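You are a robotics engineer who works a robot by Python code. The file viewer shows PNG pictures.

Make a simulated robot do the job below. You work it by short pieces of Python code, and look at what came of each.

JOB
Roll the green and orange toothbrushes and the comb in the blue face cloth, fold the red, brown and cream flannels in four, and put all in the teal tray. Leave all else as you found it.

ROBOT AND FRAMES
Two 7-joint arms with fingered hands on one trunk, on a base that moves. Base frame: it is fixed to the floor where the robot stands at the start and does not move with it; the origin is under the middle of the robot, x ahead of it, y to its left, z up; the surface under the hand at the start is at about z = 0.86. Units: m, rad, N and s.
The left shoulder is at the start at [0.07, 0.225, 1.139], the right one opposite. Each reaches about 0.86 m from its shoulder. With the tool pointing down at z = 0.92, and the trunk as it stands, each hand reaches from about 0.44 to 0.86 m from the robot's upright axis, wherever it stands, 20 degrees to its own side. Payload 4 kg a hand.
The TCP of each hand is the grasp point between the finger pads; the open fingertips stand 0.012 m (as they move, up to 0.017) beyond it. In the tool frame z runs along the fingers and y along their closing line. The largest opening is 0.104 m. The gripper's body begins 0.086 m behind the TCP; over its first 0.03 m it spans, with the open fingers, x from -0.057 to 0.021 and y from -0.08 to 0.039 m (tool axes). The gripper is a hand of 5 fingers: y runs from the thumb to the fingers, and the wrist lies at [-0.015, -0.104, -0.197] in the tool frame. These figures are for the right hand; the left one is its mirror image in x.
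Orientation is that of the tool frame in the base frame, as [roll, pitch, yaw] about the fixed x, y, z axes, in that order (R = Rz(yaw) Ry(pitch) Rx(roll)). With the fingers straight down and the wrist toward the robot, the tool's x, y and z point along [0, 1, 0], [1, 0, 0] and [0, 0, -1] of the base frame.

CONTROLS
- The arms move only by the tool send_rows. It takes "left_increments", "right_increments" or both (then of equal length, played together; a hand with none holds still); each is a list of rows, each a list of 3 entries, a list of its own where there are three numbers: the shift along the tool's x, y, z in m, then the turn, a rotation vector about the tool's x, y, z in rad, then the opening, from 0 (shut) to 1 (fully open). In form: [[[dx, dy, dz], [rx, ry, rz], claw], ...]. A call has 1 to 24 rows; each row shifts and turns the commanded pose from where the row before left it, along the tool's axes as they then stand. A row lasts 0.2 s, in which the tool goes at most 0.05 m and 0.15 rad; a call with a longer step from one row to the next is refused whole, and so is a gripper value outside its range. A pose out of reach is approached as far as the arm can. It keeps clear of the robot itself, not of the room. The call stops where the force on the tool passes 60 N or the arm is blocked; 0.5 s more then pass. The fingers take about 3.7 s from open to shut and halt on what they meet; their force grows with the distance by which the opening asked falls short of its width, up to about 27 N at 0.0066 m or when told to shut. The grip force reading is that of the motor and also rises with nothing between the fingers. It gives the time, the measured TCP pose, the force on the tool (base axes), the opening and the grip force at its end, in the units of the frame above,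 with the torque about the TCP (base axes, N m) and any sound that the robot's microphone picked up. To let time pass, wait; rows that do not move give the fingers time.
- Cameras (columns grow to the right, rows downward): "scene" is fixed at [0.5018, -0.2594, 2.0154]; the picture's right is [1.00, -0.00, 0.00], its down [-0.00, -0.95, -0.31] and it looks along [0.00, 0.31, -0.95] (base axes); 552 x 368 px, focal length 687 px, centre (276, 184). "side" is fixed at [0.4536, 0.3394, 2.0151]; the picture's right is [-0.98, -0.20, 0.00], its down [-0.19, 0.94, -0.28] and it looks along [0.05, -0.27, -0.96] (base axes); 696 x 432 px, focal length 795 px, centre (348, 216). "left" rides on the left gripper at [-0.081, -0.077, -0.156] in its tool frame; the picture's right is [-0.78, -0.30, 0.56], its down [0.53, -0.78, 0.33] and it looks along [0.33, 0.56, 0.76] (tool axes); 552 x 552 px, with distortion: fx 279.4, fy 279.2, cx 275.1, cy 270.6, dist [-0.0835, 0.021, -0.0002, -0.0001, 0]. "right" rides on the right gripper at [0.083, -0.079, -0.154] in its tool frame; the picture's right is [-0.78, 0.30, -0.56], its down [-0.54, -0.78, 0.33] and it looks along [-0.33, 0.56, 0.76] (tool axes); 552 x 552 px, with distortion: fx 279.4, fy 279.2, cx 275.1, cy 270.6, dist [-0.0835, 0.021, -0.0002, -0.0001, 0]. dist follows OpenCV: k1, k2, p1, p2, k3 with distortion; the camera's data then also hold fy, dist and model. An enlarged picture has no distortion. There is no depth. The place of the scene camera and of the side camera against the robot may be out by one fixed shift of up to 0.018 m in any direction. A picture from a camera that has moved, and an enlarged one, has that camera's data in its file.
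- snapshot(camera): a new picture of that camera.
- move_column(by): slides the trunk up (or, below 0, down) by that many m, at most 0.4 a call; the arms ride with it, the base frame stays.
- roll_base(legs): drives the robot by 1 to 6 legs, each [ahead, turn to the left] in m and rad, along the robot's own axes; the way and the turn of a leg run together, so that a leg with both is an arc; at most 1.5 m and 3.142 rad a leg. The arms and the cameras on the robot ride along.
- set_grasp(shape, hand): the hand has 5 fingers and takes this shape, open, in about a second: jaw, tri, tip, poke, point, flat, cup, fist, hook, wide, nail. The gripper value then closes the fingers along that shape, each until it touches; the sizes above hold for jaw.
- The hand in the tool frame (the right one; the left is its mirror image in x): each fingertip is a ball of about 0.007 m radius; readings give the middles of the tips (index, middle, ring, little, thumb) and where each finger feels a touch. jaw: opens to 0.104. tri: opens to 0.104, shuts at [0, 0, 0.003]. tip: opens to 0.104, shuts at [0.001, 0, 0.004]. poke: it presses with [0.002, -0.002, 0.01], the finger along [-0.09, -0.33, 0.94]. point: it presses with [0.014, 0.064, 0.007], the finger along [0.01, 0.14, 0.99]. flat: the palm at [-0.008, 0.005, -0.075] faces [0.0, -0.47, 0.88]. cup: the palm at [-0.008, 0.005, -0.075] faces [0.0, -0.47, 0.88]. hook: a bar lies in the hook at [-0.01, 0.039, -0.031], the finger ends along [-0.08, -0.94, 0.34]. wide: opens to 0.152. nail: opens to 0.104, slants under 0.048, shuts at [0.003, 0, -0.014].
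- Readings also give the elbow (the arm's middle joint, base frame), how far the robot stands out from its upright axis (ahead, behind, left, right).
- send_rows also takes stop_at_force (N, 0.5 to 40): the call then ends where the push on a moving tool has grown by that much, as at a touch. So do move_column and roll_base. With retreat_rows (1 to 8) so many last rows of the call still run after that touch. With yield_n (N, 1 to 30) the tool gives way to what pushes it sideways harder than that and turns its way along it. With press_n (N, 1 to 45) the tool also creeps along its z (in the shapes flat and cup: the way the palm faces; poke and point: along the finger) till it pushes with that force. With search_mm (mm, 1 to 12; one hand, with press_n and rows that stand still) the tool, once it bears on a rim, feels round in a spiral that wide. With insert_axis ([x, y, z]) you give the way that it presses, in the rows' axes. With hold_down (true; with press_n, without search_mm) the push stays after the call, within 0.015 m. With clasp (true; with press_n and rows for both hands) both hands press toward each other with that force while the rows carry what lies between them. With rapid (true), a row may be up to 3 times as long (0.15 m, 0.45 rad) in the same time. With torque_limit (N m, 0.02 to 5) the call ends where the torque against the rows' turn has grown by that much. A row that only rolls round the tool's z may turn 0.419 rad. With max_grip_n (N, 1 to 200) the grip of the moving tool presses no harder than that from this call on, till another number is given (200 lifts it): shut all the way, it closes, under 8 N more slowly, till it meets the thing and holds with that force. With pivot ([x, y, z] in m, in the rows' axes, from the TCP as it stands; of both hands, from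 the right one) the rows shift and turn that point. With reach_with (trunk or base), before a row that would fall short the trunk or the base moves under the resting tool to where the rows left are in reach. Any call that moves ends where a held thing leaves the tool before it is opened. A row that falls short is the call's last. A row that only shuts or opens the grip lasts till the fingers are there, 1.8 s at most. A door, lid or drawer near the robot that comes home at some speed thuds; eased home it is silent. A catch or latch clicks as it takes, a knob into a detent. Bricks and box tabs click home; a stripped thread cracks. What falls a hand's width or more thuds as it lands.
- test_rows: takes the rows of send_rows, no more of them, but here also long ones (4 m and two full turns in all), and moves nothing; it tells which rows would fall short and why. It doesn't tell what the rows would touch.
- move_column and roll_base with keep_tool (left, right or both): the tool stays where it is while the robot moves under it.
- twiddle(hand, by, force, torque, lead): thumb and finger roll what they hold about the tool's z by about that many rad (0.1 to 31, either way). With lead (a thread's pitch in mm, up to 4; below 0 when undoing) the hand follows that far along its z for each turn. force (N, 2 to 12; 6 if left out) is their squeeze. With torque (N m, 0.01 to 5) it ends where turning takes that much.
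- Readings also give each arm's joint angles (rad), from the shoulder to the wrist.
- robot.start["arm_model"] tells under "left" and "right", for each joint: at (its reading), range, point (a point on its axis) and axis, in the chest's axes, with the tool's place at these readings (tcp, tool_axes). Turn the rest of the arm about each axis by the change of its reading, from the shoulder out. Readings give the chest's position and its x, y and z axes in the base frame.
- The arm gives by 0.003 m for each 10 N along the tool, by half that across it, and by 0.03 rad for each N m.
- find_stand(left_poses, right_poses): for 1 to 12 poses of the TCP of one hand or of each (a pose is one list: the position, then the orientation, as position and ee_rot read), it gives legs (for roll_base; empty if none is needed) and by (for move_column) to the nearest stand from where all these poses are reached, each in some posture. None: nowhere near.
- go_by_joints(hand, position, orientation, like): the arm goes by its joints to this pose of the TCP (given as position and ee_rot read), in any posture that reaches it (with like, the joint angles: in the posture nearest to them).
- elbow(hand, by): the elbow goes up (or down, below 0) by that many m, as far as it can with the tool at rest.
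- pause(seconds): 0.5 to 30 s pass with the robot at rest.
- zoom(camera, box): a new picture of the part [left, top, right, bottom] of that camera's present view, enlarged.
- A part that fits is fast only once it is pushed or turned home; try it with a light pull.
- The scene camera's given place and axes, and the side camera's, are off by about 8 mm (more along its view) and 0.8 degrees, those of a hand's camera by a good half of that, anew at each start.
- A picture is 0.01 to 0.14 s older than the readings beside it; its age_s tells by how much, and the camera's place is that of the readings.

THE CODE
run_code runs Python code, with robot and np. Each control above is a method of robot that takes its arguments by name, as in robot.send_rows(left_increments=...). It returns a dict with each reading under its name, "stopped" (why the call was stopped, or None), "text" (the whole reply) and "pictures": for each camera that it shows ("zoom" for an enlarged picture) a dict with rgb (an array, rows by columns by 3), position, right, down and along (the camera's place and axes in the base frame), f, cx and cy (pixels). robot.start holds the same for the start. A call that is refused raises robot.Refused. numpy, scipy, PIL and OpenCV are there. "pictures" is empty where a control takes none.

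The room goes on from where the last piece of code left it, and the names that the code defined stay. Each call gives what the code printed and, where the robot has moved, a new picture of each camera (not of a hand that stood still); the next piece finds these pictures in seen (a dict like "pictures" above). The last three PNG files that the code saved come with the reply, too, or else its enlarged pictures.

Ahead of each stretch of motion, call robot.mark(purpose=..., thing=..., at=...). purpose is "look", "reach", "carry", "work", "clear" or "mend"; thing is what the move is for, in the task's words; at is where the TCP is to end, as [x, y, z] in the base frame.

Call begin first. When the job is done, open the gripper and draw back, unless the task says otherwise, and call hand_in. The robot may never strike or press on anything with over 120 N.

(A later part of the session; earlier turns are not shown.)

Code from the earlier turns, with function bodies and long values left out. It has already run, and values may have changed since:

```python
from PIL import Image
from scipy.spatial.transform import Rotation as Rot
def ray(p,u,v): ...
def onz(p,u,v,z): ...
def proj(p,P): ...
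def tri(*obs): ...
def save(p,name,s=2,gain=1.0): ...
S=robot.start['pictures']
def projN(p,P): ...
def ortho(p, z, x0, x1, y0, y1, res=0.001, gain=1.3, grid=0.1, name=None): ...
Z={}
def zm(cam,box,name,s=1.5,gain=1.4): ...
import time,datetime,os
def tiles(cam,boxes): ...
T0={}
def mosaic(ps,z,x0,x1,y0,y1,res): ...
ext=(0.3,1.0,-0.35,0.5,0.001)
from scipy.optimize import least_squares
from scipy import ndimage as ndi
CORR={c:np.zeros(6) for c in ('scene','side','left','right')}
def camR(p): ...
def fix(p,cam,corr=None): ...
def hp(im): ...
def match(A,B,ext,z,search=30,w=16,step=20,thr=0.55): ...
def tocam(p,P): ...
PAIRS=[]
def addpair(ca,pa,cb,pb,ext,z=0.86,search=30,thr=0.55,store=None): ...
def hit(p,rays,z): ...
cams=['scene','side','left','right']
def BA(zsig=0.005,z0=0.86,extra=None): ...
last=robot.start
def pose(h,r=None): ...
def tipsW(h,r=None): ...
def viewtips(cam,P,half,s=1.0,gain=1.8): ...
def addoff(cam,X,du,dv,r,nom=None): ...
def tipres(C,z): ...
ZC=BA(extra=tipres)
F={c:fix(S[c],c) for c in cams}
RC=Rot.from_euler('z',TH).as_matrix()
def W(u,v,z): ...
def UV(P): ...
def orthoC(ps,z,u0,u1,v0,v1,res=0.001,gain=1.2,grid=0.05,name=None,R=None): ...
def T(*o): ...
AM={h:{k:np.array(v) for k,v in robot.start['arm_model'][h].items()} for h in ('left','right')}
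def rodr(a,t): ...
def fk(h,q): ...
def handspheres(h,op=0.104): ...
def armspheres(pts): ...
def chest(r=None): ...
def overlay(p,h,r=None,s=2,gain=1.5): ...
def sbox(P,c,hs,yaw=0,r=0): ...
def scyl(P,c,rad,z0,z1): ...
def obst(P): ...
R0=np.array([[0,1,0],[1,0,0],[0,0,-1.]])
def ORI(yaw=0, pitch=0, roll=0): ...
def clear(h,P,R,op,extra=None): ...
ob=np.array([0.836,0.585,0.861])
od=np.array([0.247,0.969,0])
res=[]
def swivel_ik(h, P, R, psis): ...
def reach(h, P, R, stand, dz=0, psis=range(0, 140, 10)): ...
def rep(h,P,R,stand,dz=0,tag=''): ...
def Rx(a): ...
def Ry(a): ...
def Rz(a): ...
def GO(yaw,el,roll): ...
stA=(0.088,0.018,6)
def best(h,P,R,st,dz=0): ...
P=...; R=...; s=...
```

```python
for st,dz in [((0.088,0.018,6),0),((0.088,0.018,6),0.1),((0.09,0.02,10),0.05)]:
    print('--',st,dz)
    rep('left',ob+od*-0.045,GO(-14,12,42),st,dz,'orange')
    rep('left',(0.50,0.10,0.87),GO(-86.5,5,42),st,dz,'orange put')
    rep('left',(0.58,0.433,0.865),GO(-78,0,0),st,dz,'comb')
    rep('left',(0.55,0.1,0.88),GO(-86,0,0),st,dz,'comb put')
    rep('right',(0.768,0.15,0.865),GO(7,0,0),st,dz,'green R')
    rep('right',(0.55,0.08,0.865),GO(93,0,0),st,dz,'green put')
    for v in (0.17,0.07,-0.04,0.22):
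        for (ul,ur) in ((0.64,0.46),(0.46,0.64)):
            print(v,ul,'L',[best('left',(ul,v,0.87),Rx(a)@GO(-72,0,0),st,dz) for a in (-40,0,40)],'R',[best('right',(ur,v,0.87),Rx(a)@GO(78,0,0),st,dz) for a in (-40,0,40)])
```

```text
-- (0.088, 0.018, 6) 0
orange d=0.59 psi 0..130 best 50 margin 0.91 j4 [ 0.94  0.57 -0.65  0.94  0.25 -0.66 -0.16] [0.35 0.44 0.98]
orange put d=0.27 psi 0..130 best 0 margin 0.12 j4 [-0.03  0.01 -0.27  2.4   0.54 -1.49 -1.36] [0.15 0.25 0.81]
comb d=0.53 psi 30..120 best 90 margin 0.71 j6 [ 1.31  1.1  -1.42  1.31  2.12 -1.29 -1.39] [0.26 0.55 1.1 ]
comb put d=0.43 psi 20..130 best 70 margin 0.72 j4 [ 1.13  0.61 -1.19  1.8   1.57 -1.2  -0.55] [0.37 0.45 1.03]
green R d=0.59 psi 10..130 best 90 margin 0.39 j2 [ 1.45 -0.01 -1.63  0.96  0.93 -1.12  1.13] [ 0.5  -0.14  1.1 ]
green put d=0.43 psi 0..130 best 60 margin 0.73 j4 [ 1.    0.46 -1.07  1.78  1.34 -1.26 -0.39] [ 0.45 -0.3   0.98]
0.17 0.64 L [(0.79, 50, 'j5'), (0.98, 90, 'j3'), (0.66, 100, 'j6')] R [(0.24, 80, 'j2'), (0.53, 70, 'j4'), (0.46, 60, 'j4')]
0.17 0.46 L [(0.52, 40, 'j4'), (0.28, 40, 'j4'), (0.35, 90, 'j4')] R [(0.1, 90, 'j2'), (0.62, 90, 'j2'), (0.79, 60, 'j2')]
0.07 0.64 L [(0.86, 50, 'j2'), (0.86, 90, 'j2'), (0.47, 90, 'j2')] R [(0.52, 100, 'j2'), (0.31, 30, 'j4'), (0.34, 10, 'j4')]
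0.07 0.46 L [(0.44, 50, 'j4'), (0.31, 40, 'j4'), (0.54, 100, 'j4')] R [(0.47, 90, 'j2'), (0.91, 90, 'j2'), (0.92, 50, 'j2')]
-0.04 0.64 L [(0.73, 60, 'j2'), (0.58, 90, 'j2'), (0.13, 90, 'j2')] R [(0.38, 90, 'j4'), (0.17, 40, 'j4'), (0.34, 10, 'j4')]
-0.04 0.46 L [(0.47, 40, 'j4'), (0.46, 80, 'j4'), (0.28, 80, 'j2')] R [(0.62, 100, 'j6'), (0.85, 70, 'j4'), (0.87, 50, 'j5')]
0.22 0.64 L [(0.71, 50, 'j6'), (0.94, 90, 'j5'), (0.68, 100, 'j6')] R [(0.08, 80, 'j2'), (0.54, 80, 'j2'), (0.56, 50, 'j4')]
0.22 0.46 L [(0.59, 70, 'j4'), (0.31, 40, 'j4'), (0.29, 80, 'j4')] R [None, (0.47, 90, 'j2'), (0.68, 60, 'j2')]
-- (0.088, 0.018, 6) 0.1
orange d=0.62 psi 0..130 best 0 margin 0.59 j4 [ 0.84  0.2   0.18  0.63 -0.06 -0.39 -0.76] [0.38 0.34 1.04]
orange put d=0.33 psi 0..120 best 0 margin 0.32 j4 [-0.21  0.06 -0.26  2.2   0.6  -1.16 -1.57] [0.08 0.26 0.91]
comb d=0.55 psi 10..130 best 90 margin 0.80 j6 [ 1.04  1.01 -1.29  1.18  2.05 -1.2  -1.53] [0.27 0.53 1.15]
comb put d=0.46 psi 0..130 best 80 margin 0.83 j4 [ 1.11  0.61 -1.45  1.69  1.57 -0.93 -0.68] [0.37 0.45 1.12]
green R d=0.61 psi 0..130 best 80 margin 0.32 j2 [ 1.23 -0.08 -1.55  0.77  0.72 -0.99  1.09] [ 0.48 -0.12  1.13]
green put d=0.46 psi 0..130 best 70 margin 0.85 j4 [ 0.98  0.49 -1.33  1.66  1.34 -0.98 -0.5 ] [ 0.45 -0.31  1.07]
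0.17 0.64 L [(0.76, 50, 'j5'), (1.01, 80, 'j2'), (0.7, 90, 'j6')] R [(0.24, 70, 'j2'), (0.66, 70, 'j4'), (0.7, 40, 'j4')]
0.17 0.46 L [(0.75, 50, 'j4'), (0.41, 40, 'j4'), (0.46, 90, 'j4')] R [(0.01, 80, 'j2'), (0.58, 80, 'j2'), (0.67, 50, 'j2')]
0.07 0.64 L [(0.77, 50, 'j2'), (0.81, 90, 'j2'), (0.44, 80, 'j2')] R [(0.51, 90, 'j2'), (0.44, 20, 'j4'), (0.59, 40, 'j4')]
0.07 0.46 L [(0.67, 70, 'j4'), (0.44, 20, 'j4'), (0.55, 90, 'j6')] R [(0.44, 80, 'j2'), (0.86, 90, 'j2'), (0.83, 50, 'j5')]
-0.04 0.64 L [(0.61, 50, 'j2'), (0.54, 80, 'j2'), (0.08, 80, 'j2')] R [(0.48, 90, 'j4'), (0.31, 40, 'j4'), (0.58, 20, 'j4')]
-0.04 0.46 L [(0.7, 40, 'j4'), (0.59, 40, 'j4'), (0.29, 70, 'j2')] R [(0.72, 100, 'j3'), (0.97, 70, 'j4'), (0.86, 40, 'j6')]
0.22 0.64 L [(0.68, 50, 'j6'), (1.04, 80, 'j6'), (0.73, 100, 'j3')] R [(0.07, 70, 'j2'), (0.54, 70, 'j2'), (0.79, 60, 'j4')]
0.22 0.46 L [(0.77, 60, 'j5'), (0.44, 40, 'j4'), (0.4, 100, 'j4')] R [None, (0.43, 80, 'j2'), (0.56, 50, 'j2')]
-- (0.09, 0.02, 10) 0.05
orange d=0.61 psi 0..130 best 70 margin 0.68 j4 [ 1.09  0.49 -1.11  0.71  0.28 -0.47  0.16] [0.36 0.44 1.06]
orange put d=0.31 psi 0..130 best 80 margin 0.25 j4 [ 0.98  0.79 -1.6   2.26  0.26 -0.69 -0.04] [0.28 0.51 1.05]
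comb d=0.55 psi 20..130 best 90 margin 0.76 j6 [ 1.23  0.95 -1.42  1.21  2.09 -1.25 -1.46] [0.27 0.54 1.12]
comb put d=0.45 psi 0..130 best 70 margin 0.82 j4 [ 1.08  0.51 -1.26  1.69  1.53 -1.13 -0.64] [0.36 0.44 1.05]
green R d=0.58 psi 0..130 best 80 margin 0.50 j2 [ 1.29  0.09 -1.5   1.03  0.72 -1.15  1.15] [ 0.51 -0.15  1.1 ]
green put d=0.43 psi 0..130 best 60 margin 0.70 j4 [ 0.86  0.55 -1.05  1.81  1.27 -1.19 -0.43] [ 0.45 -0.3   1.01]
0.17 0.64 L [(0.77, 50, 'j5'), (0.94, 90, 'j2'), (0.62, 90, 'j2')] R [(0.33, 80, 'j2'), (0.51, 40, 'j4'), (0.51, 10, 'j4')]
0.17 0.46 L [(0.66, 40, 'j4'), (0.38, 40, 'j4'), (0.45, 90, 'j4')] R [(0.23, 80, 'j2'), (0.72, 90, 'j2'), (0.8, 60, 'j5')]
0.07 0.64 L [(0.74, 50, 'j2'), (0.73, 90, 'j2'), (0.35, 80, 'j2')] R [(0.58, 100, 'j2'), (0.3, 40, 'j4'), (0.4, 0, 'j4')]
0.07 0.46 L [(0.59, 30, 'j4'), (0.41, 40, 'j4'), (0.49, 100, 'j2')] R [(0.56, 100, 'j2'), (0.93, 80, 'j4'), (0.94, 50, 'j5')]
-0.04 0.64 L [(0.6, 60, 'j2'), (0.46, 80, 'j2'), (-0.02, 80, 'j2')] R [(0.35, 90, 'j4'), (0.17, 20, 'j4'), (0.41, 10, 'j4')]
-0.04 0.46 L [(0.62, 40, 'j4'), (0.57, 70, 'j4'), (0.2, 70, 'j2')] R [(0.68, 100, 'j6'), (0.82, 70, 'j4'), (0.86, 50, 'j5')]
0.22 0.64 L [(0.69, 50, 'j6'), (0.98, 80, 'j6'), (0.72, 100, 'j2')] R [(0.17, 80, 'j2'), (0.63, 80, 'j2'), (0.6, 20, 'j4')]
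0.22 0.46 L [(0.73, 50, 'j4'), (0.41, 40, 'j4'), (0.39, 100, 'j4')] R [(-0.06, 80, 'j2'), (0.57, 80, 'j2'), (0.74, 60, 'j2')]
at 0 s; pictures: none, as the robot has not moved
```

```python
DR=np.zeros(3)   # drift: true = Rz(DR[2]) told + DR[:2]
def t2c():
    R=RC.T@Rot.from_euler('z',DR[2]).as_matrix(); return R, RC.T@np.array([DR[0],DR[1],0])
def cpose(h,r=None):
    p,R=pose(h,r); A,b=t2c(); return A@p+b, A@R
def told(P):
    A,b=t2c(); return (A.T@(np.array(P,float)-b)).round(4).tolist()
def toldR(R):
    A,b=t2c(); return Rot.from_matrix(A.T@R).as_euler('xyz').tolist()
def ctips(h,r=None):
    r=r or last; p,R=cpose(h,r); return p+np.array(r[h+'_fingertips'])@R.T
def stand(r=None):
    c,Rc=chest(r); A,b=t2c(); c=A@c+b; Rc=A@Rc; return (c[0],c[1],np.degrees(np.arctan2(Rc[1,0],Rc[0,0]))),c[2]-1.1385
OPEN={'left':1.0,'right':1.0}
def show(r,hands=('left','right')):
    print('t',r['time_s'],'stopped:',r['stopped'])
    for h in hands:
        if h+'_position' not in r: continue
        p,R=cpose(h,r); y=R[:,1]; yaw=np.degrees(np.arctan2(y[1],y[0])); el=np.degrees(np.arcsin(y[2])); M=Ry(el)@Rz(-yaw)@R@R0.T
        print(f' {h}: P',p,'yaw/el/roll %.1f %.1f %.1f'%(yaw,el,np.degrees(np.arctan2(M[2,1],M[1,1]))),'F',r[h+'_contact_force'],'w',r[h+'_gripper_width'],'g',r[h+'_grasp_force'],'elbow',(t2c()[0]@np.array(r[h+'_elbow'])+t2c()[1]).round(2))
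    for k in r:
        if 'touch' in k or 'sound' in k or 'heard' in k: print(' ',k,r[k])
def upd(r):
    global last
    n=dict(last); n.update({k:v for k,v in r.items()}); last=n; return r
def K(P=None,R=None,w=None): return (None if P is None else np.array(P,float),R,w)
def plan(keys,vmax=0.035,wmax=0.12,smooth=0.12,starts=None,ramp=2.0):
    # keys: {hand:[K,...]} equal lengths; returns {hand:[(P,R,claw)...]} with the start first
    hs=list(keys); n=len(keys[hs[0]]); seq={}
    for h in hs:
        P,R=cpose(h) if starts is None or h not in starts else starts[h][:2]; s=[(P,R,OPEN[h] if starts is None or h not in starts else starts[h][2])]
        for k in keys[h]: s.append((s[-1][0] if k[0] is None else k[0], s[-1][1] if k[1] is None else k[1], s[-1][2] if k[2] is None else min(1,k[2]/0.104)))
        seq[h]=s
    dur=[max(1e-3,max(max(np.linalg.norm(seq[h][i+1][0]-seq[h][i][0])/vmax,Rot.from_matrix(seq[h][i].__getitem__(1).T@seq[h][i+1][1]).magnitude()/wmax) for h in hs)) for i in range(n)]
    Tk=np.r_[0,np.cumsum(dur)]; Tt=Tk[-1]; M=2000; tt=np.linspace(0,Tt,M)
    ramp=min(ramp,Tt); N=max(1,int(np.ceil(Tt+ramp))); 
    x=np.linspace(0,N,2001); vel=np.minimum(1,np.minimum(x,N-x)/max(ramp,1e-6)); s=np.cumsum(vel); s=(s-s[0])/(s[-1]-s[0])*Tt; ts=np.interp(np.arange(N+1),x,s)
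    out={}
    from scipy.spatial.transform import Slerp
    for h in hs:
        Ps=np.array([k[0] for k in seq[h]]); Q=Slerp(Tk,Rot.from_matrix([k[1] for k in seq[h]]))(np.clip(tt,0,Tt)).as_quat()
        for i in range(1,M):
            if Q[i]@Q[i-1]<0: Q[i]*=-1
        D=np.c_[np.array([np.interp(tt,Tk,Ps[:,j]) for j in range(3)]).T,Q]
        if n>1 and smooth>0:
            sg=smooth*5/Tt*M; pad=min(M-1,int(4*sg)+1)
            E=np.vstack([2*D[0]-D[pad:0:-1],D,2*D[-1]-D[-2:-pad-2:-1]]); D=ndi.gaussian_filter1d(E,sg,axis=0,mode='nearest')[pad:-pad]
        Di=np.array([np.interp(ts,tt,D[:,j]) for j in range(7)]).T
        ws=[seq[h][0][2]]+[seq[h][min(n,int(np.searchsorted(Tk,t-1e-9)))][2] for t in ts[1:]]
        o=[(d[:3],Rot.from_quat(d[3:]).as_matrix(),w) for d,w in zip(Di,ws)]; o[0]=seq[h][0]; o[-1]=seq[h][-1]; out[h]=o
    return out
def torows(tr):
    return [[(a[1].T@(b[0]-a[0])).round(5).tolist(),Rot.from_matrix(a[1].T@b[1]).as_rotvec().round(5).tolist(),float(round(b[2],4))] for a,b in zip(tr[:-1],tr[1:])]
def check(pl,held=None,test=True,psis=(40,60,80,100),skip=()):
    st,dz=stand()
    for h,tr in pl.items():
        worst={}; low=9; jm=9; aw={}
        for i,(P,R,w) in enumerate(tr):
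            ex=None
            if held and h in held: ex=held[h].copy(); ex[:,:3]=ex[:,:3]@R.T+P
            d,lo=clear(h,P,R,w*0.104,ex); low=min(low,lo)
            for k,v in d.items():
                if v<worst.get(k,(9,))[0]: worst[k]=(round(v,3),i)
            s,_=reach(h,P,R,st,dz,psis); jm=min(jm,max([x[2] for x in s]) if s else -9)
            for psi,q,mg,j,E,Wr in s:
                Rb=Rz(st[2]); A=armspheres(fk(h,q)[2]@Rb.T+np.array([st[0],st[1],1.1385+dz]))
                for k,v in obst(A[:,:3]).items():
                    v=float((v-A[:,3]).min())
                    if v<aw.get(k,(9,))[0]: aw[k]=(round(v,3),i,psi)
        print(h,len(tr)-1,'rows; hand',{k:v for k,v in worst.items() if v[0]<0.03 and k not in skip},'low %.4f'%low,'arm',{k:v for k,v in aw.items() if v[0]<0.03},'joint margin %.2f'%jm)
    if test:
        rows={h:torows(tr) for h,tr in pl.items()}
        if len(next(iter(rows.values())))>24:
            idx=np.unique(np.linspace(0,len(next(iter(pl.values())))-1,25).round().astype(int)); rows={h:torows([tr[i] for i in idx]) for h,tr in pl.items()}
        print('  test:',robot.test_rows(**{h+'_increments':r for h,r in rows.items()})['text'][:600])
def run(pl,quiet=False,**kw):
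    rows={h:torows(tr) for h,tr in pl.items()}; n=len(next(iter(rows.values())))
    for i in range(0,n,24):
        r=upd(robot.send_rows(**{h+'_increments':v[i:i+24] for h,v in rows.items()},**kw))
        for h in rows: OPEN[h]=rows[h][min(n,i+24)-1][2]
        if r['stopped']: break
    if not quiet: show(r,list(pl))
    return r
def mark(purpose,thing,P): robot.mark(purpose=purpose,thing=thing,at=told(P))
GG=np.array([0.7675,0.157,ZC+0.012])
mark('reach','green toothbrush',GG)
r=upd(robot.roll_base(legs=[[0.095,-0.2]])); print(r['text']); show(r); print(stand())
```

```text
time_s: 6.2
left_position: [0.6947, 0.1113, 1.0525]
left_ee_rot: [3.138, 0.003, 1.363]
left_contact_force: [-1.3, 0.3, 0.2]
left_moment: [0.04, -0.17, 0.04]
left_gripper_width: 0.1037
left_grasp_force: 0.0
left_shape: jaw
left_fingertips: [[-0.0059, 0.0579, 0.0029], [0.0121, 0.0587, 0.0034], [0.0273, 0.0598, 0.0002], [0.0438, 0.0571, -0.019], [0.0005, -0.0586, 0.002]]
left_joint angles: [1.3, 0.848, -0.857, 1.888, 1.026, -1.688, 0.796]
left_elbow: [0.478, 0.382, 1.09]
right_position: [0.4979, -0.304, 1.0029]
right_ee_rot: [3.135, 0.012, 1.398]
right_contact_force: [-21.0, 20.4, -0.2]
right_moment: [-0.46, -0.37, 0.48]
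right_gripper_width: 0.1034
right_grasp_force: 0.1
right_shape: jaw
right_fingertips: [[0.0055, 0.0584, 0.0029], [-0.0095, 0.0575, 0.005], [-0.0274, 0.059, 0.0007], [-0.0428, 0.0575, -0.0199], [0.0, -0.0583, 0.0023]]
right_touch: [-, [-0.0137, 0.0689, -0.0126], [-0.0306, 0.0671, -0.0176], -, -]
right_joint angles: [1.213, 1.004, -0.93, 2.328, 1.045, -1.688, 1.086]
right_elbow: [0.24, -0.546, 1.083]
trunk travel left (down, up): [-0.634, 0.306]
robot x, y, heading: [0.0968, -0.0112, -0.21]
stands out: [0.64, 0.27, 0.55, 0.56]
chest position: [0.091, -0.0056, 1.1385]
chest axes: [[0.9785, -0.206, 0.0044], [0.206, 0.9785, -0.0031], [-0.0037, 0.0039, 1.0]]
t 6.2 stopped: None
 left: P [0.6292 0.3149 1.0525] yaw/el/roll 5.6 0.2 -0.2 F [-1.3, 0.3, 0.2] w 0.1037 g 0.0 elbow [0.34 0.51 1.09]
 right: P [ 0.5662 -0.1404  1.0029] yaw/el/roll 7.6 0.4 -0.7 F [-21.0, 20.4, -0.2] w 0.1034 g 0.1 elbow [ 0.39 -0.45  1.08]
  right_touch [None, [-0.0137, 0.0689, -0.0126], [-0.0306, 0.0671, -0.0176], None, None]
((np.float64(0.08847898859697496), np.float64(0.021996103674432367), np.float64(5.593656863816679)), np.float64(2.220446049250313e-16))
at 6 s; pictures: scene, right, left, side
```

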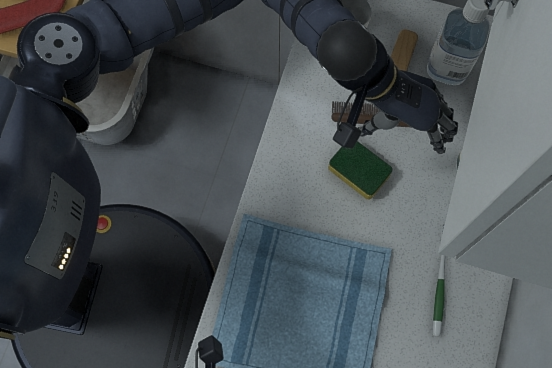

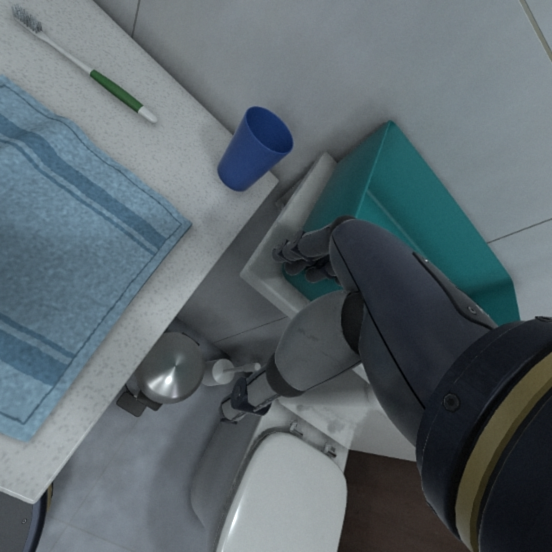

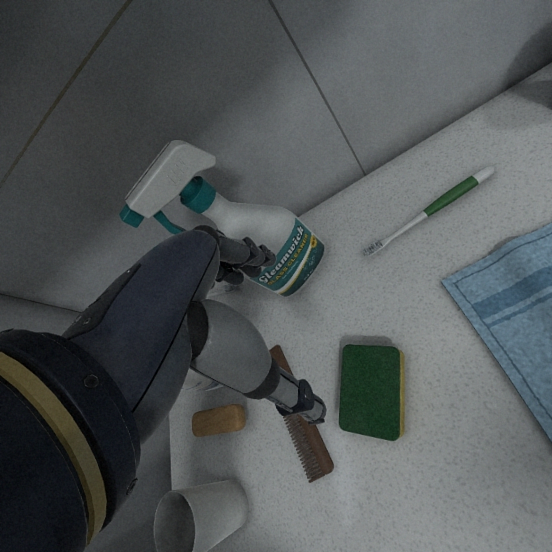

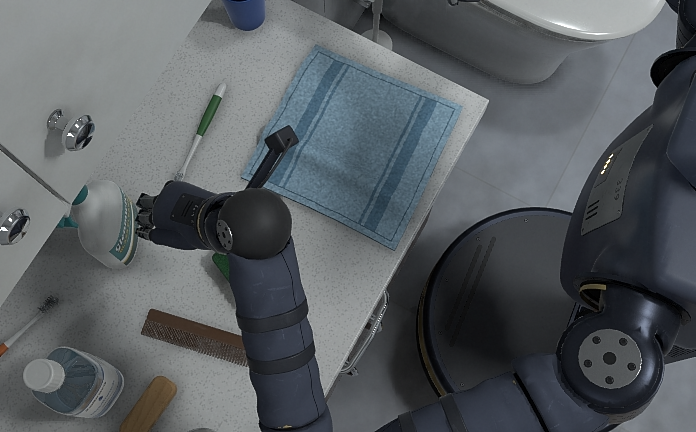

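```python
V1={c:fix(seen[c],c) for c in seen}
save(seen['right'],'r1.png',2,1.3)
p=robot.zoom(camera='right',box=[220,110,420,330])['pictures']['zoom']; save(p,'r2.png',2,1.4)
print('tray far-left top',T((F['right'],447,177),(V1['right'],391,121)))
print('tray far-left bottom inside',T((F['right'],420,254),(V1['right'],366,190)))
print('cistern far-left',T((F['right'],388,199),(V1['right'],326,152)))
print('cup top',T((F['right'],347,179),(V1['right'],269,131)))
print('toilet hinge',T((F['right'],316,455),(V1['right'],296,428)))
P,R=cpose('right'); print(P+R@np.array([-0.0137,0.0689,-0.0126]),P+R@np.array([-0.0306,0.0671,-0.0176]))
```

```text
tray far-left top (array([ 1.0168, -0.1767,  1.0146]), [0.0006, 0.0006])
tray far-left bottom inside (array([ 0.7169, -0.1579,  1.0315]), [0.0107, 0.0107])
cistern far-left (array([ 0.9032, -0.1268,  0.9451]), [0.0005, 0.0005])
cup top (array([ 0.8117, -0.0462,  0.9545]), [0.0003, 0.0003])
toilet hinge (array([ 0.674 , -0.6491,  0.4058]), [0.0005, 0.0005])
[ 0.6362 -0.1447  1.0161] [ 0.6366 -0.1617  1.0213]
at 6 s; pictures: r1.png, r2.png
```

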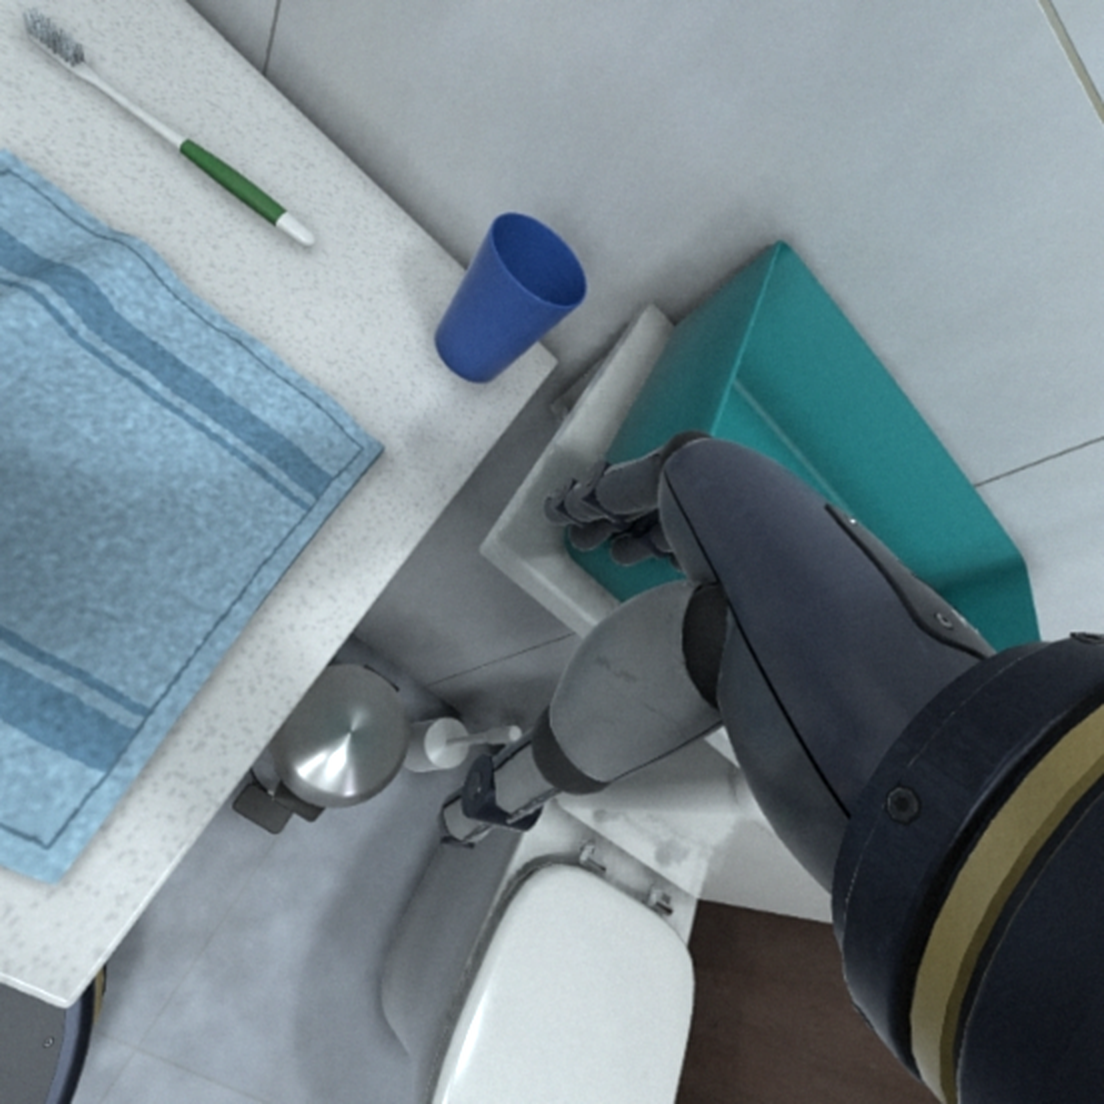

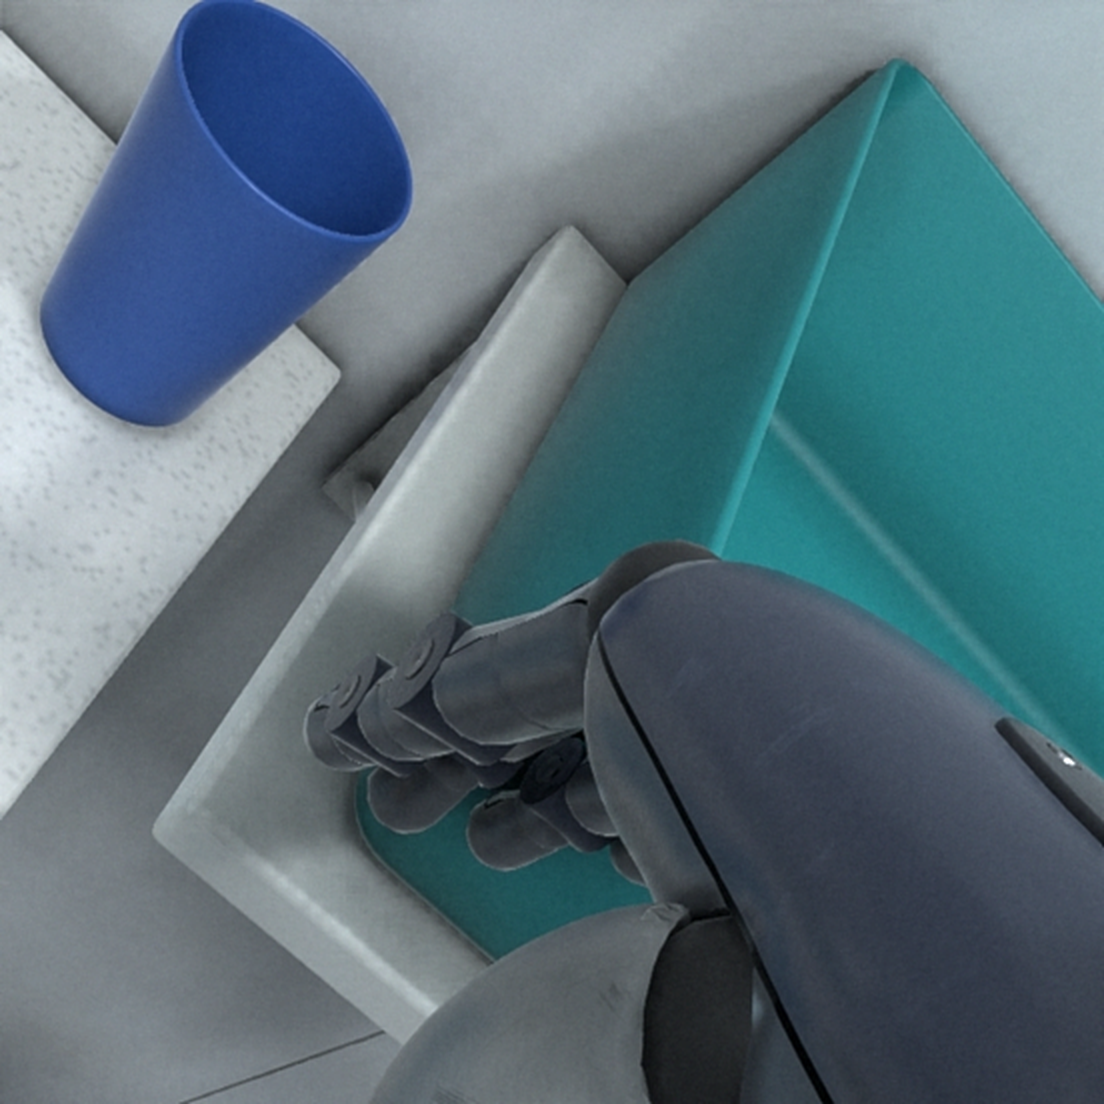

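```python
def cray(p,u,v):
    o,d=ray(p,u,v); return UV(o),UV(d)
def onu(p,u,v,U): o,d=cray(p,u,v); return o+d*(U-o[0])/d[0]
def onv(p,u,v,V): o,d=cray(p,u,v); return o+d*(V-o[1])/d[1]
def cz(p,u,v,z): o,d=cray(p,u,v); return o+d*(z-o[2])/d[2]
def cproj(p,P): return proj(p,RC@np.array(P,float))
a=onu(V1['right'],391,121,0.876); print('now far-left top',a); zr=a[2]
print('shelf far-left',onu(V1['right'],326,152,0.88),onu(F['right'],388,199,0.88)); zs=onu(V1['right'],326,152,0.88)[2]
print('shelf near-left',cz(V1['right'],243,272,zs))
print('now: left rim pt',cz(V1['right'],355,217,zr),'far rim',cz(V1['right'],450,198,zr),cz(V1['right'],512,280,zr),'right rim',cz(V1['right'],519,320,zr))
print('now: bottom near-left',cz(V1['right'],283,274,zs),'bottom far-left',cz(V1['right'],337,162,zs),cz(V1['right'],310,301,zs))
print('before: far-left top',cz(F['right'],447,177,zr),'left rim',cz(F['right'],425,256,zr),'far rim',cz(F['right'],537,318,zr),'bottom far-left',cz(F['right'],394,206,zs),cz(F['right'],384,225,zs))
p=robot.zoom(camera='scene',box=[0,0,120,80])['pictures']['zoom']; save(p,'r1.png',1.5,1.4)
```

```text
now far-left top [ 0.876  -0.1501  1.0526]
shelf far-left [ 0.88   -0.1242  0.9564] [ 0.88   -0.1212  0.9559]
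shelf near-left [ 0.6169 -0.1198  0.9564]
now: left rim pt [ 0.6558 -0.1472  1.0526] far rim [ 0.8717 -0.2863  1.0526] [ 0.8792 -0.4788  1.0526] right rim [ 0.7956 -0.4763  1.0526]
now: bottom near-left [ 0.6461 -0.1549  0.9564] bottom far-left [ 0.8842 -0.1473  0.9564] [ 0.6429 -0.1954  0.9564]
before: far-left top [ 0.8644 -0.1358  1.0526] left rim [ 0.6532 -0.135   1.0526] far rim [ 0.8513 -0.4118  1.0526] bottom far-left [ 0.8813 -0.1376  0.9564] [ 0.8117 -0.1378  0.9564]
at 6 s; pictures: r1.png
```

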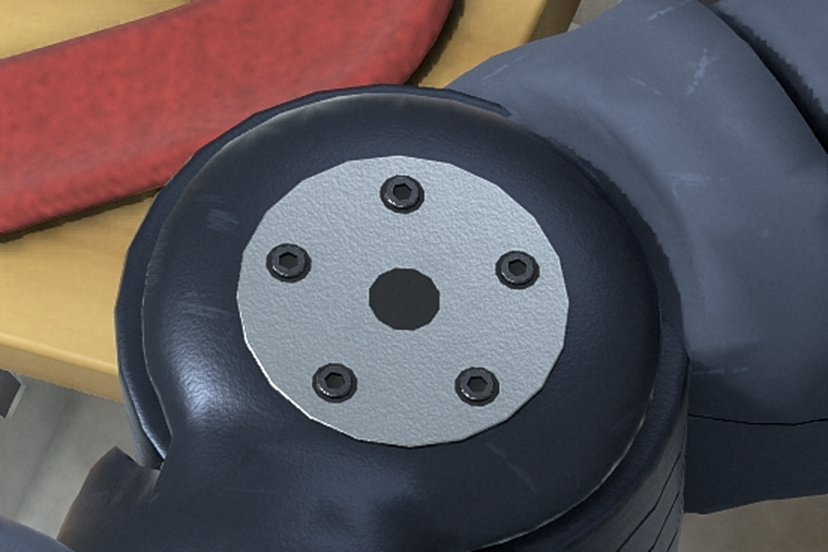

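```python
_obst0=obst
def obst(P):
    d=_obst0(P)
    d['shelf']=sbox(P,(0.75,-0.33,0.94),(0.135,0.212,0.018)); d['tray']=sbox(P,(0.757,-0.313,1.005),(0.123,0.17,0.05))
    return d
from scipy.optimize import minimize
def par(P,yaw,el,roll): return np.r_[P,np.radians([yaw,el,roll])*0.15]
def unpar(x): return x[:3],GO(*np.degrees(x[3:]/0.15))
def optpath(h,x0,x1,mid,op,held=None,want=0.03,floor=0.03,wt=30):
    hs=handspheres(h,op); allS=hs if held is None else np.vstack([hs,held]); n=len(mid)
    st,dz=stand(); sh=np.array([st[0],st[1],1.1385+dz])+Rz(st[2])@AM[h]['point'][1]
    def dense(x):
        X=np.vstack([x0,x.reshape(n,6),x1]); return X,np.vstack([X[i]+(X[i+1]-X[i])*t for i in range(n+1) for t in (0,.25,.5,.75)]+[X[-1]])
    def cl(xx):
        P,R=unpar(xx); C=allS[:,:3]@R.T+P; Wr=C[0]; d=sh-Wr; d/=np.linalg.norm(d)
        C=np.vstack([C,Wr+d*0.05,Wr+d*0.1]); rad=np.r_[allS[:,3],0.04,0.05]
        o=obst(C); return np.array([(v-rad).min() for v in o.values()]+[(C[:,2]-rad).min()-ZC+want-floor])
    c0,c1=cl(x0),cl(x1)
    def f(x):
        X,D=dense(x); r=[np.diff(X,axis=0).ravel()*0.7,np.diff(X,2,axis=0).ravel()]
        for xx in D:
            lim=np.minimum(want,np.minimum(c0+0.5*np.linalg.norm(xx[:3]-x0[:3]),c1+0.5*np.linalg.norm(xx[:3]-x1[:3])))
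            r.append(wt*np.maximum(0,lim-cl(xx))/np.sqrt(len(D)))
        return np.concatenate(r)
    s=least_squares(f,np.array(mid).ravel(),max_nfev=40,diff_step=1e-4); X,D=dense(s.x)
    for xx in X: print(xx[:3],np.degrees(xx[3:]/0.15).round(0),'clear %.3f'%cl(xx)[:-1].min())
    print('min',min(cl(xx)[:-1].min() for xx in D)); return X
OG=ob+od*-0.045; OG[2]=ZC+0.012
xg=par(OG,-14,12,45)
t0=time.time()
XA=optpath('left',par(cpose('left')[0],5.6,0,0),xg,[par((0.64,0.40,1.0),-10,5,25),par((0.69,0.46,0.96),-20,10,45),par((0.76,0.50,0.93),-18,12,45),par((0.815,0.535,0.90),-14,12,45)],0.03)
print(time.time()-t0)
def rod(P,R,a,b,r,n=10):
    return np.array([(*(R.T@(a+(b-a)*t-P)),r) for t in np.linspace(0,1,n)])
HO=rod(OG,GO(-14,12,45),ob-od*0.09+[0,0,0.003],ob+od*0.09+[0,0,0.003],0.008)
XB=optpath('left',xg,par((0.50,0.12,0.91),-86.5,5,45),[par((0.81,0.53,0.90),-20,12,45),par((0.76,0.49,0.93),-45,10,45),par((0.66,0.43,0.95),-70,8,45),par((0.55,0.32,0.96),-80,5,45)],0.01,HO)
```

```text
[0.6292 0.3149 1.0525] [6. 0. 0.] clear 0.079
[0.6607 0.3872 1.0111] [2. 5. 4.] clear 0.044
[0.6994 0.4496 0.9705] [-0.  8. 11.] clear 0.030
[0.7512 0.4927 0.9347] [-1.  7. 21.] clear 0.031
[0.7962 0.5238 0.9014] [-4.  6. 34.] clear 0.029
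[0.8249 0.5414 0.8684] [-14.  12.  45.] clear 0.016
min 0.015928030793362087
7.702228784561157
[0.8249 0.5414 0.8684] [-14.  12.  45.] clear 0.014
[0.787  0.5123 0.9393] [-14.   8.  36.] clear 0.032
[0.7218 0.4677 0.9747] [-29.  12.  27.] clear 0.029
[0.6361 0.3752 0.9707] [-43.  10.  29.] clear 0.048
[0.5599 0.254  0.9456] [-63.   8.  36.] clear 0.030
[0.5  0.12 0.91] [-86.   5.  45.] clear 0.135
min 0.013770000000000067
at 6 s; pictures: none, as the robot has not moved
```

```python
Rg=GO(6.8,0,0)
pl=plan({'right':[K((0.548,-0.105,1.003),None,0.045),K((0.63,0.06,0.98),Rg),K((0.7675,0.157,0.915),Rg)],
         'left':[K((0.635,0.335,1.04),GO(4,2,2),0.03),K(*unpar(XA[1])),K(*unpar(XA[2]))]})
check(pl)
mark('reach','green toothbrush',GG)
r=run(pl); print(r['right_fingertips'],r['left_fingertips'])
```

```text
right 14 rows; hand {'tray': (-0.011, 0)} low 0.0471 arm {} joint margin 0.17
left 14 rows; hand {'spray': (0.029, 12)} low 0.1002 arm {} joint margin 0.62
  test: every row is in reach
left fingertips at the last pose, as now bent (base frame): [[0.859, 0.193, 0.972], [0.865, 0.209, 0.975], [0.87, 0.224, 0.982], [0.868, 0.236, 1.003], [0.75, 0.233, 0.959]]
right fingertips at the last pose, as now bent (base frame): [[0.84, -0.089, 0.909], [0.836, -0.104, 0.907], [0.835, -0.122, 0.911], [0.83, -0.137, 0.931], [0.724, -0.073, 0.91]]
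t 9.4 stopped: None
 right: P [0.7716 0.155  0.9119] yaw/el/roll 7.1 -0.4 0.2 F [1.2, 0.4, 0.6] w 0.0445 g 0.0 elbow [ 0.5  -0.13  1.08]
 left: P [0.7035 0.4478 0.9683] yaw/el/roll -0.0 7.4 10.5 F [-0.2, -1.1, 1.0] w 0.0308 g 0.2 elbow [0.3  0.53 1.06]
[[0.0058, 0.0289, 0.0038], [-0.0106, 0.0291, 0.0039], [-0.0265, 0.0304, -0.0001], [-0.0427, 0.0332, -0.012], [-0.0002, -0.0298, 0.0032]] [[-0.0062, 0.0228, 0.0032], [0.0116, 0.0223, 0.0037], [0.0263, 0.0238, -0.0002], [0.0418, 0.0255, -0.0119], [-0.0002, -0.023, 0.0029]]
at 9 s; pictures: scene, right, left, side
```

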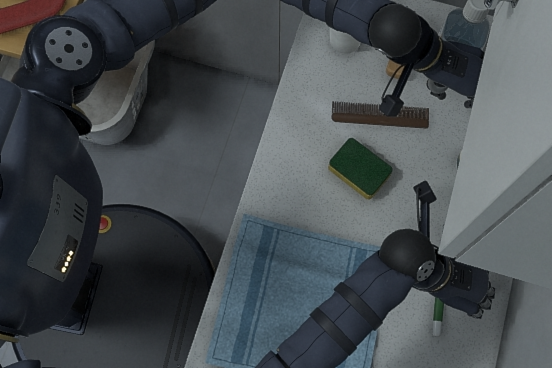

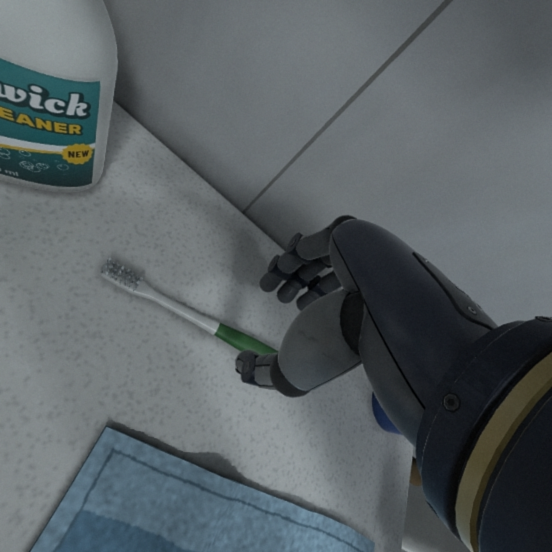

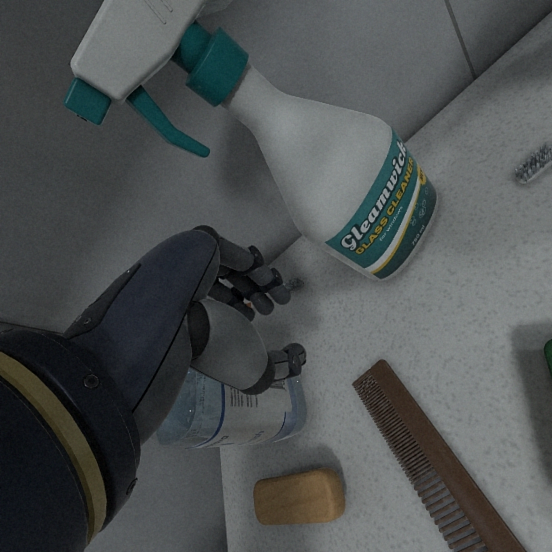

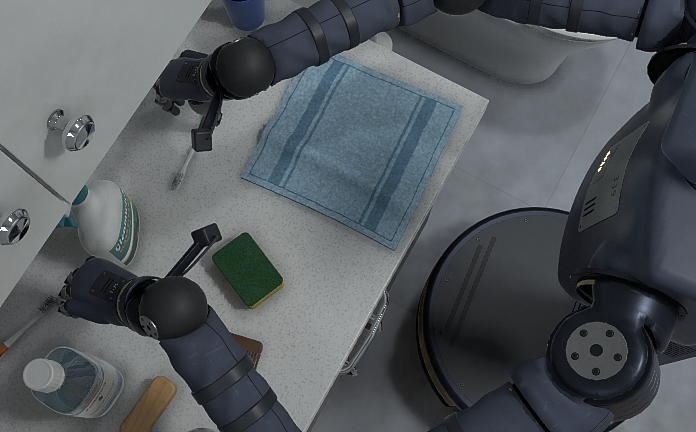

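```python
STAND=1; DRS={0:np.zeros(3),1:np.zeros(3)}
def tag(p):
    p=dict(p); p['stand']=STAND; return p
_fix0=fix
def fix(p,cam,corr=None,drs=None):
    q=_fix0(p,cam,corr)
    if cam in('left','right'):
        d=(drs or DRS)[p.get('stand',0)]; A=Rot.from_euler('z',d[2]).as_matrix()
        q['position']=A@q['position']+np.array([d[0],d[1],0])
        for k in('right','down','along'): q[k]=A@q[k]
    return q
def cur(cam): return fix(tag(seen[cam]),cam)
def snap(cam): return tag(robot.snapshot(camera=cam)['pictures'][cam])
def zoomf(cam,box): return fix(tag(robot.zoom(camera=cam,box=[float(b) for b in box])['pictures']['zoom']),cam)
def BA(zsig=0.005,z0=0.86,extra=None):
    ks=[k for k in DRS if k]
    def un(x):
        C={c:x[6*i:6*i+6] for i,c in enumerate(cams)}; D={0:np.zeros(3)}; D.update({k:x[25+3*i:28+3*i] for i,k in enumerate(ks)}); return C,x[24],D
    def f(x):
        C,z,D=un(x); r=[]
        for ca,pa,ra,cb,pb,rb in PAIRS:
            e=(hit(fix(pa,ca,C[ca],D),ra,z)-hit(fix(pb,cb,C[cb],D),rb,z))[:,:2].ravel()/0.0006
            r.append(np.sign(e)*np.sqrt(2*np.log1p(e*e/2))*min(1,np.sqrt(20/len(ra))))
        for c in cams:
            s=[0.011,0.011,0.014]+[0.009]*3 if c in('scene','side') else [0.005,0.005,0.006]+[0.006]*3
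            r.append(C[c]/np.array(s))
        r.append([(z-z0)/zsig]); r.append(x[25:]/0.03)
        if extra: r.append(extra(C,z))
        return np.concatenate(r)
    s=least_squares(f,np.concatenate([CORR[c] for c in cams]+[[ZC]]+[DRS[k] for k in ks]),x_scale=0.01)
    C,z,D=un(s.x); CORR.update(C); DRS.update(D); DR[:]=DRS[STAND]
    for c in cams: print(c,CORR[c])
    print('z',z,DRS)
    for ca,pa,ra,cb,pb,rb in PAIRS:
        e=np.linalg.norm(hit(fix(pa,ca),ra,z)-hit(fix(pb,cb),rb,z),axis=1); print(ca,cb,len(e),np.median(e).round(5),end='; ')
    print(); return z
pr=[snap('right')]; plf=[snap('left')]
for c,ps in(('right',pr),('left',plf)):
    for ref in('side','scene'): addpair(ref,T0[ref],c,ps,ext,ZC,search=20)
ZC=BA(extra=tipres); print(tipres(CORR,ZC).round(1)); show(last)
```

```text
side right 55 median shift [-0.0014 -0.0038] sd [0.0004 0.0002]
scene right 23 median shift [-0.0014 -0.0037] sd [0.0002 0.0001]
side left 55 median shift [ 0.002  -0.0027] sd [0.0005 0.0005]
scene left 40 median shift [ 0.002  -0.0026] sd [0.0004 0.0005]
scene [ 0.0009  0.0116  0.0119 -0.0026  0.0019  0.0039]
side [-0.0042 -0.0039  0.0095 -0.0032 -0.0042 -0.0095]
left [-0.005  -0.0029 -0.0108 -0.     -0.0012 -0.0078]
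right [ 0.0093  0.0014 -0.0044  0.0079  0.0013  0.0026]
z 0.860544859207869 {0: array([0., 0., 0.]), 1: array([-0.0016, -0.0005,  0.0039])}
scene side 119 0.0001; scene left 125 0.00012; scene right 64 0.00014; side left 113 0.00014; side right 108 0.00011; left right 64 0.00013; side right 55 0.00014; scene right 23 0.00012; side left 55 0.00011; scene left 40 0.00011; 
[-1.1  0.8  0.2  0.2 -0.3  0.7 -1.9 -1.6 -0.3  1.  -0.9  2.7 -0.1  1.4
  0.6 -1.9 -1.  -0.3  1.2 -1.   0.5 -0.6 -1.1 -1.3]
t 9.4 stopped: None
 left: P [0.7003 0.4496 0.9683] yaw/el/roll 0.2 7.4 10.5 F [-0.2, -1.1, 1.0] w 0.0308 g 0.2 elbow [0.29 0.53 1.06]
 right: P [0.7696 0.157  0.9119] yaw/el/roll 7.3 -0.4 0.2 F [1.2, 0.4, 0.6] w 0.0445 g 0.0 elbow [ 0.5  -0.13  1.08]
  right_touch [None, [-0.0137, 0.0689, -0.0126], [-0.0306, 0.0671, -0.0176], None, None]
at 9 s; pictures: none, as the robot has not moved
```

```python
def upd(r):
    global last
    n={k:v for k,v in last.items() if 'touch' not in k and 'sound' not in k}; n.update(r); last=n; return r
F={c:fix(S[c],c) for c in cams}; sA=fix(Z['sA'],'side'); lA=fix(Z['lA'],'left'); sB=fix(Z['sB'],'side'); V=cur('right')
print('green grip start',T((sB,70.5,199.5),(V,217,330)))
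print('green grip end',cz(sB,101.5,131,ZC+0.009),'tail',cz(sB,113.5,108,ZC+0.007),'head end',cz(sB,24,295,ZC+0.004))
print('orange grip start',T((sA,8,290),(lA,251.5,202)),'neck',T((sA,62,240),(lA,297,190.5)))
print('mouthwash cap top',T((sA,64,337),(lA,57.5,178)))
print('counter corner',cz(F['side'],489,100.5,ZC),cz(F['left'],197,414.5,ZC))
for uv in [(142,272),(272,42),(526,149),(407,399)]: print('cloth',cz(sB,*uv,ZC+0.003))
a=orthoC(fix(pr[0],'right'),ZC+0.007,0.72,0.82,0.06,0.29,0.00025,1.6,0.01)
b=orthoC(sB,ZC+0.007,0.72,0.82,0.06,0.29,0.00025,1.2,0.01)
Image.fromarray(np.vstack([a,b])).save('m1.png')
a=orthoC(sA,ZC+0.005,0.79,0.885,0.47,0.68,0.00025,1.2,0.01)
b=orthoC(lA,ZC+0.005,0.79,0.885,0.47,0.68,0.00025,1.6,0.01)
Image.fromarray(np.vstack([a,b])).save('m2.png')
p=zoomf('left',[335,345,475,485]); save(p,'r1.png',1.5,1.8)
```

```text
green grip start (array([0.7888, 0.1536, 0.7949]), [0.0005, 0.0005])
green grip end [0.772  0.1032 0.8695] tail [0.7754 0.0779 0.8675] head end [0.7502 0.267  0.8645]
orange grip start (array([0.832 , 0.5808, 0.8644]), [0.0004, 0.0004]) neck (array([0.8154, 0.5229, 0.8655]), [0.0015, 0.0015])
mouthwash cap top (array([0.6872, 0.5649, 1.0757]), [0.0001, 0.0001])
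counter corner [ 0.4007 -0.1016  0.8605] [0.4008 0.6926 0.8605]
cloth [0.6718 0.1981 0.8635]
cloth [ 0.6846 -0.0518  0.8635]
cloth [ 0.4315 -0.0716  0.8635]
cloth [0.4144 0.1846 0.8635]
at 9 s; pictures: m1.png, m2.png, r1.png
```

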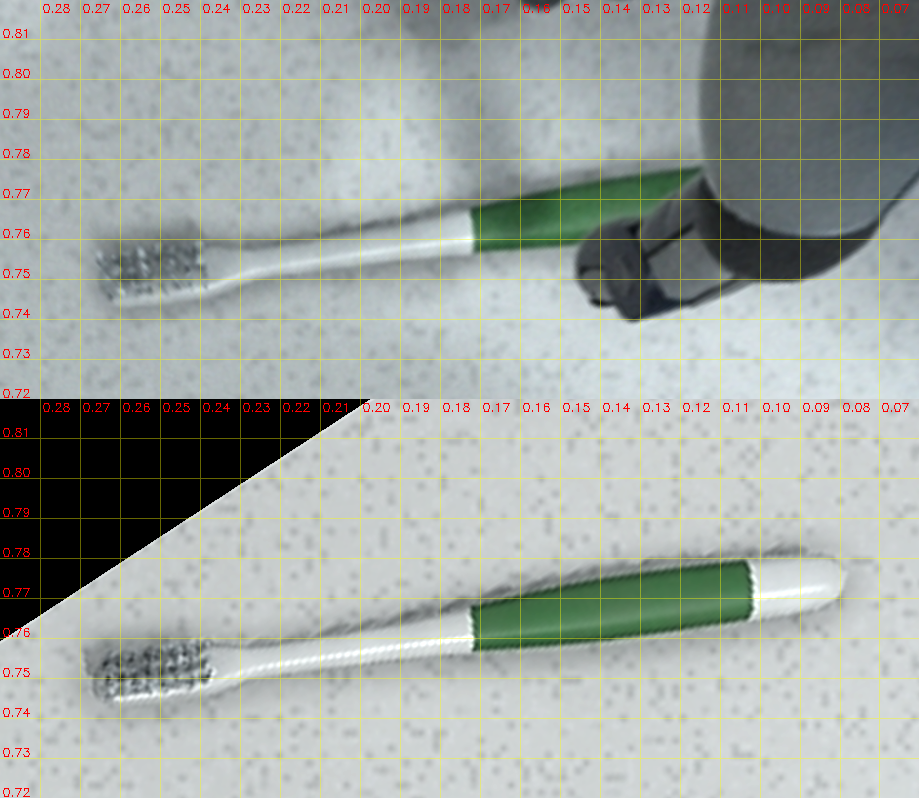

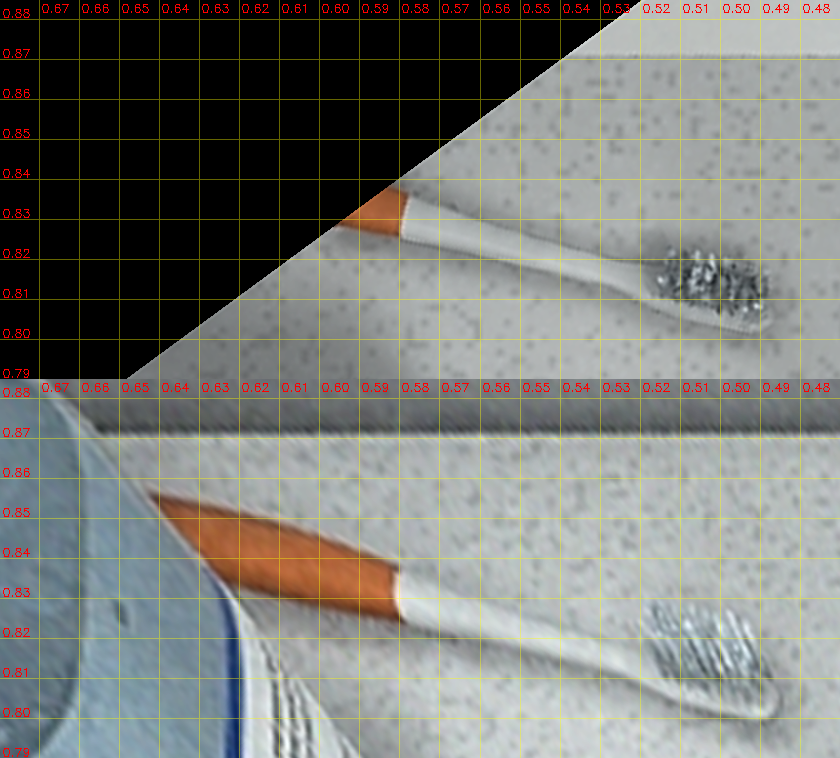

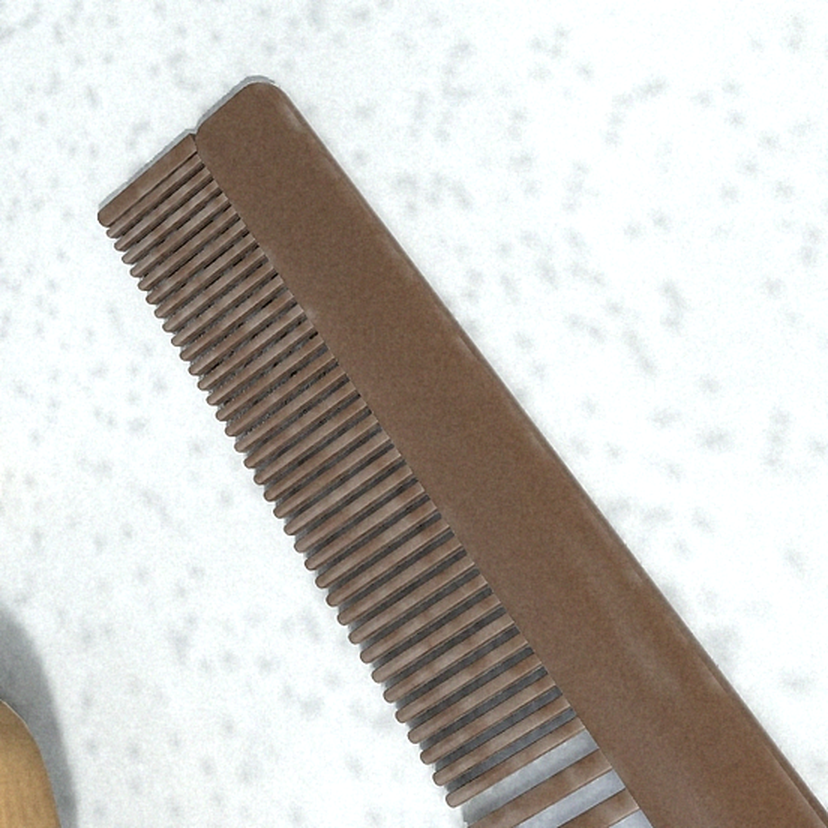

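```python
def hold(hands,w,n=1,**kw):
    if isinstance(hands,str): hands=[hands]
    ws=w if isinstance(w,(list,tuple)) else [w]*n
    r=upd(robot.send_rows(**{h+'_increments':[[[0,0,0],[0,0,0],min(1,x/0.104)] for x in ws] for h in hands},**kw))
    for h in hands: OPEN[h]=min(1,ws[-1]/0.104)
    show(r,hands); return r
def go(h,keys,chk=False,vmax=0.035,wmax=0.12,smooth=0.12,**kw):
    pl=plan({h:keys},vmax,wmax,smooth)
    if chk: check(pl)
    return run(pl,**kw)
GG=np.array([0.7648,0.157,ZC+0.012]); Rg=GO(7,0,0)
mark('reach','green toothbrush',GG)
r=go('right',[K((GG[0],GG[1],ZC+0.008),Rg,0.035)],vmax=0.005,stop_at_force=5)
print(ctips('right'))
```

```text
t 11.8 stopped: None
 right: P [0.765  0.157  0.8712] yaw/el/roll 6.9 0.1 -0.2 F [1.1, -0.4, 3.7] w 0.0338 g 0.0 elbow [ 0.5  -0.14  1.07]
  right_touch [[0.0107, 0.026, 0.0119], None, None, None, [0.0033, -0.028, 0.0117]]
[[0.7893 0.1661 0.8666]
 [0.7914 0.1502 0.8667]
 [0.7927 0.1337 0.8707]
 [0.797  0.1175 0.8837]
 [0.739  0.1545 0.8685]]
at 12 s; pictures: scene, right, side
```

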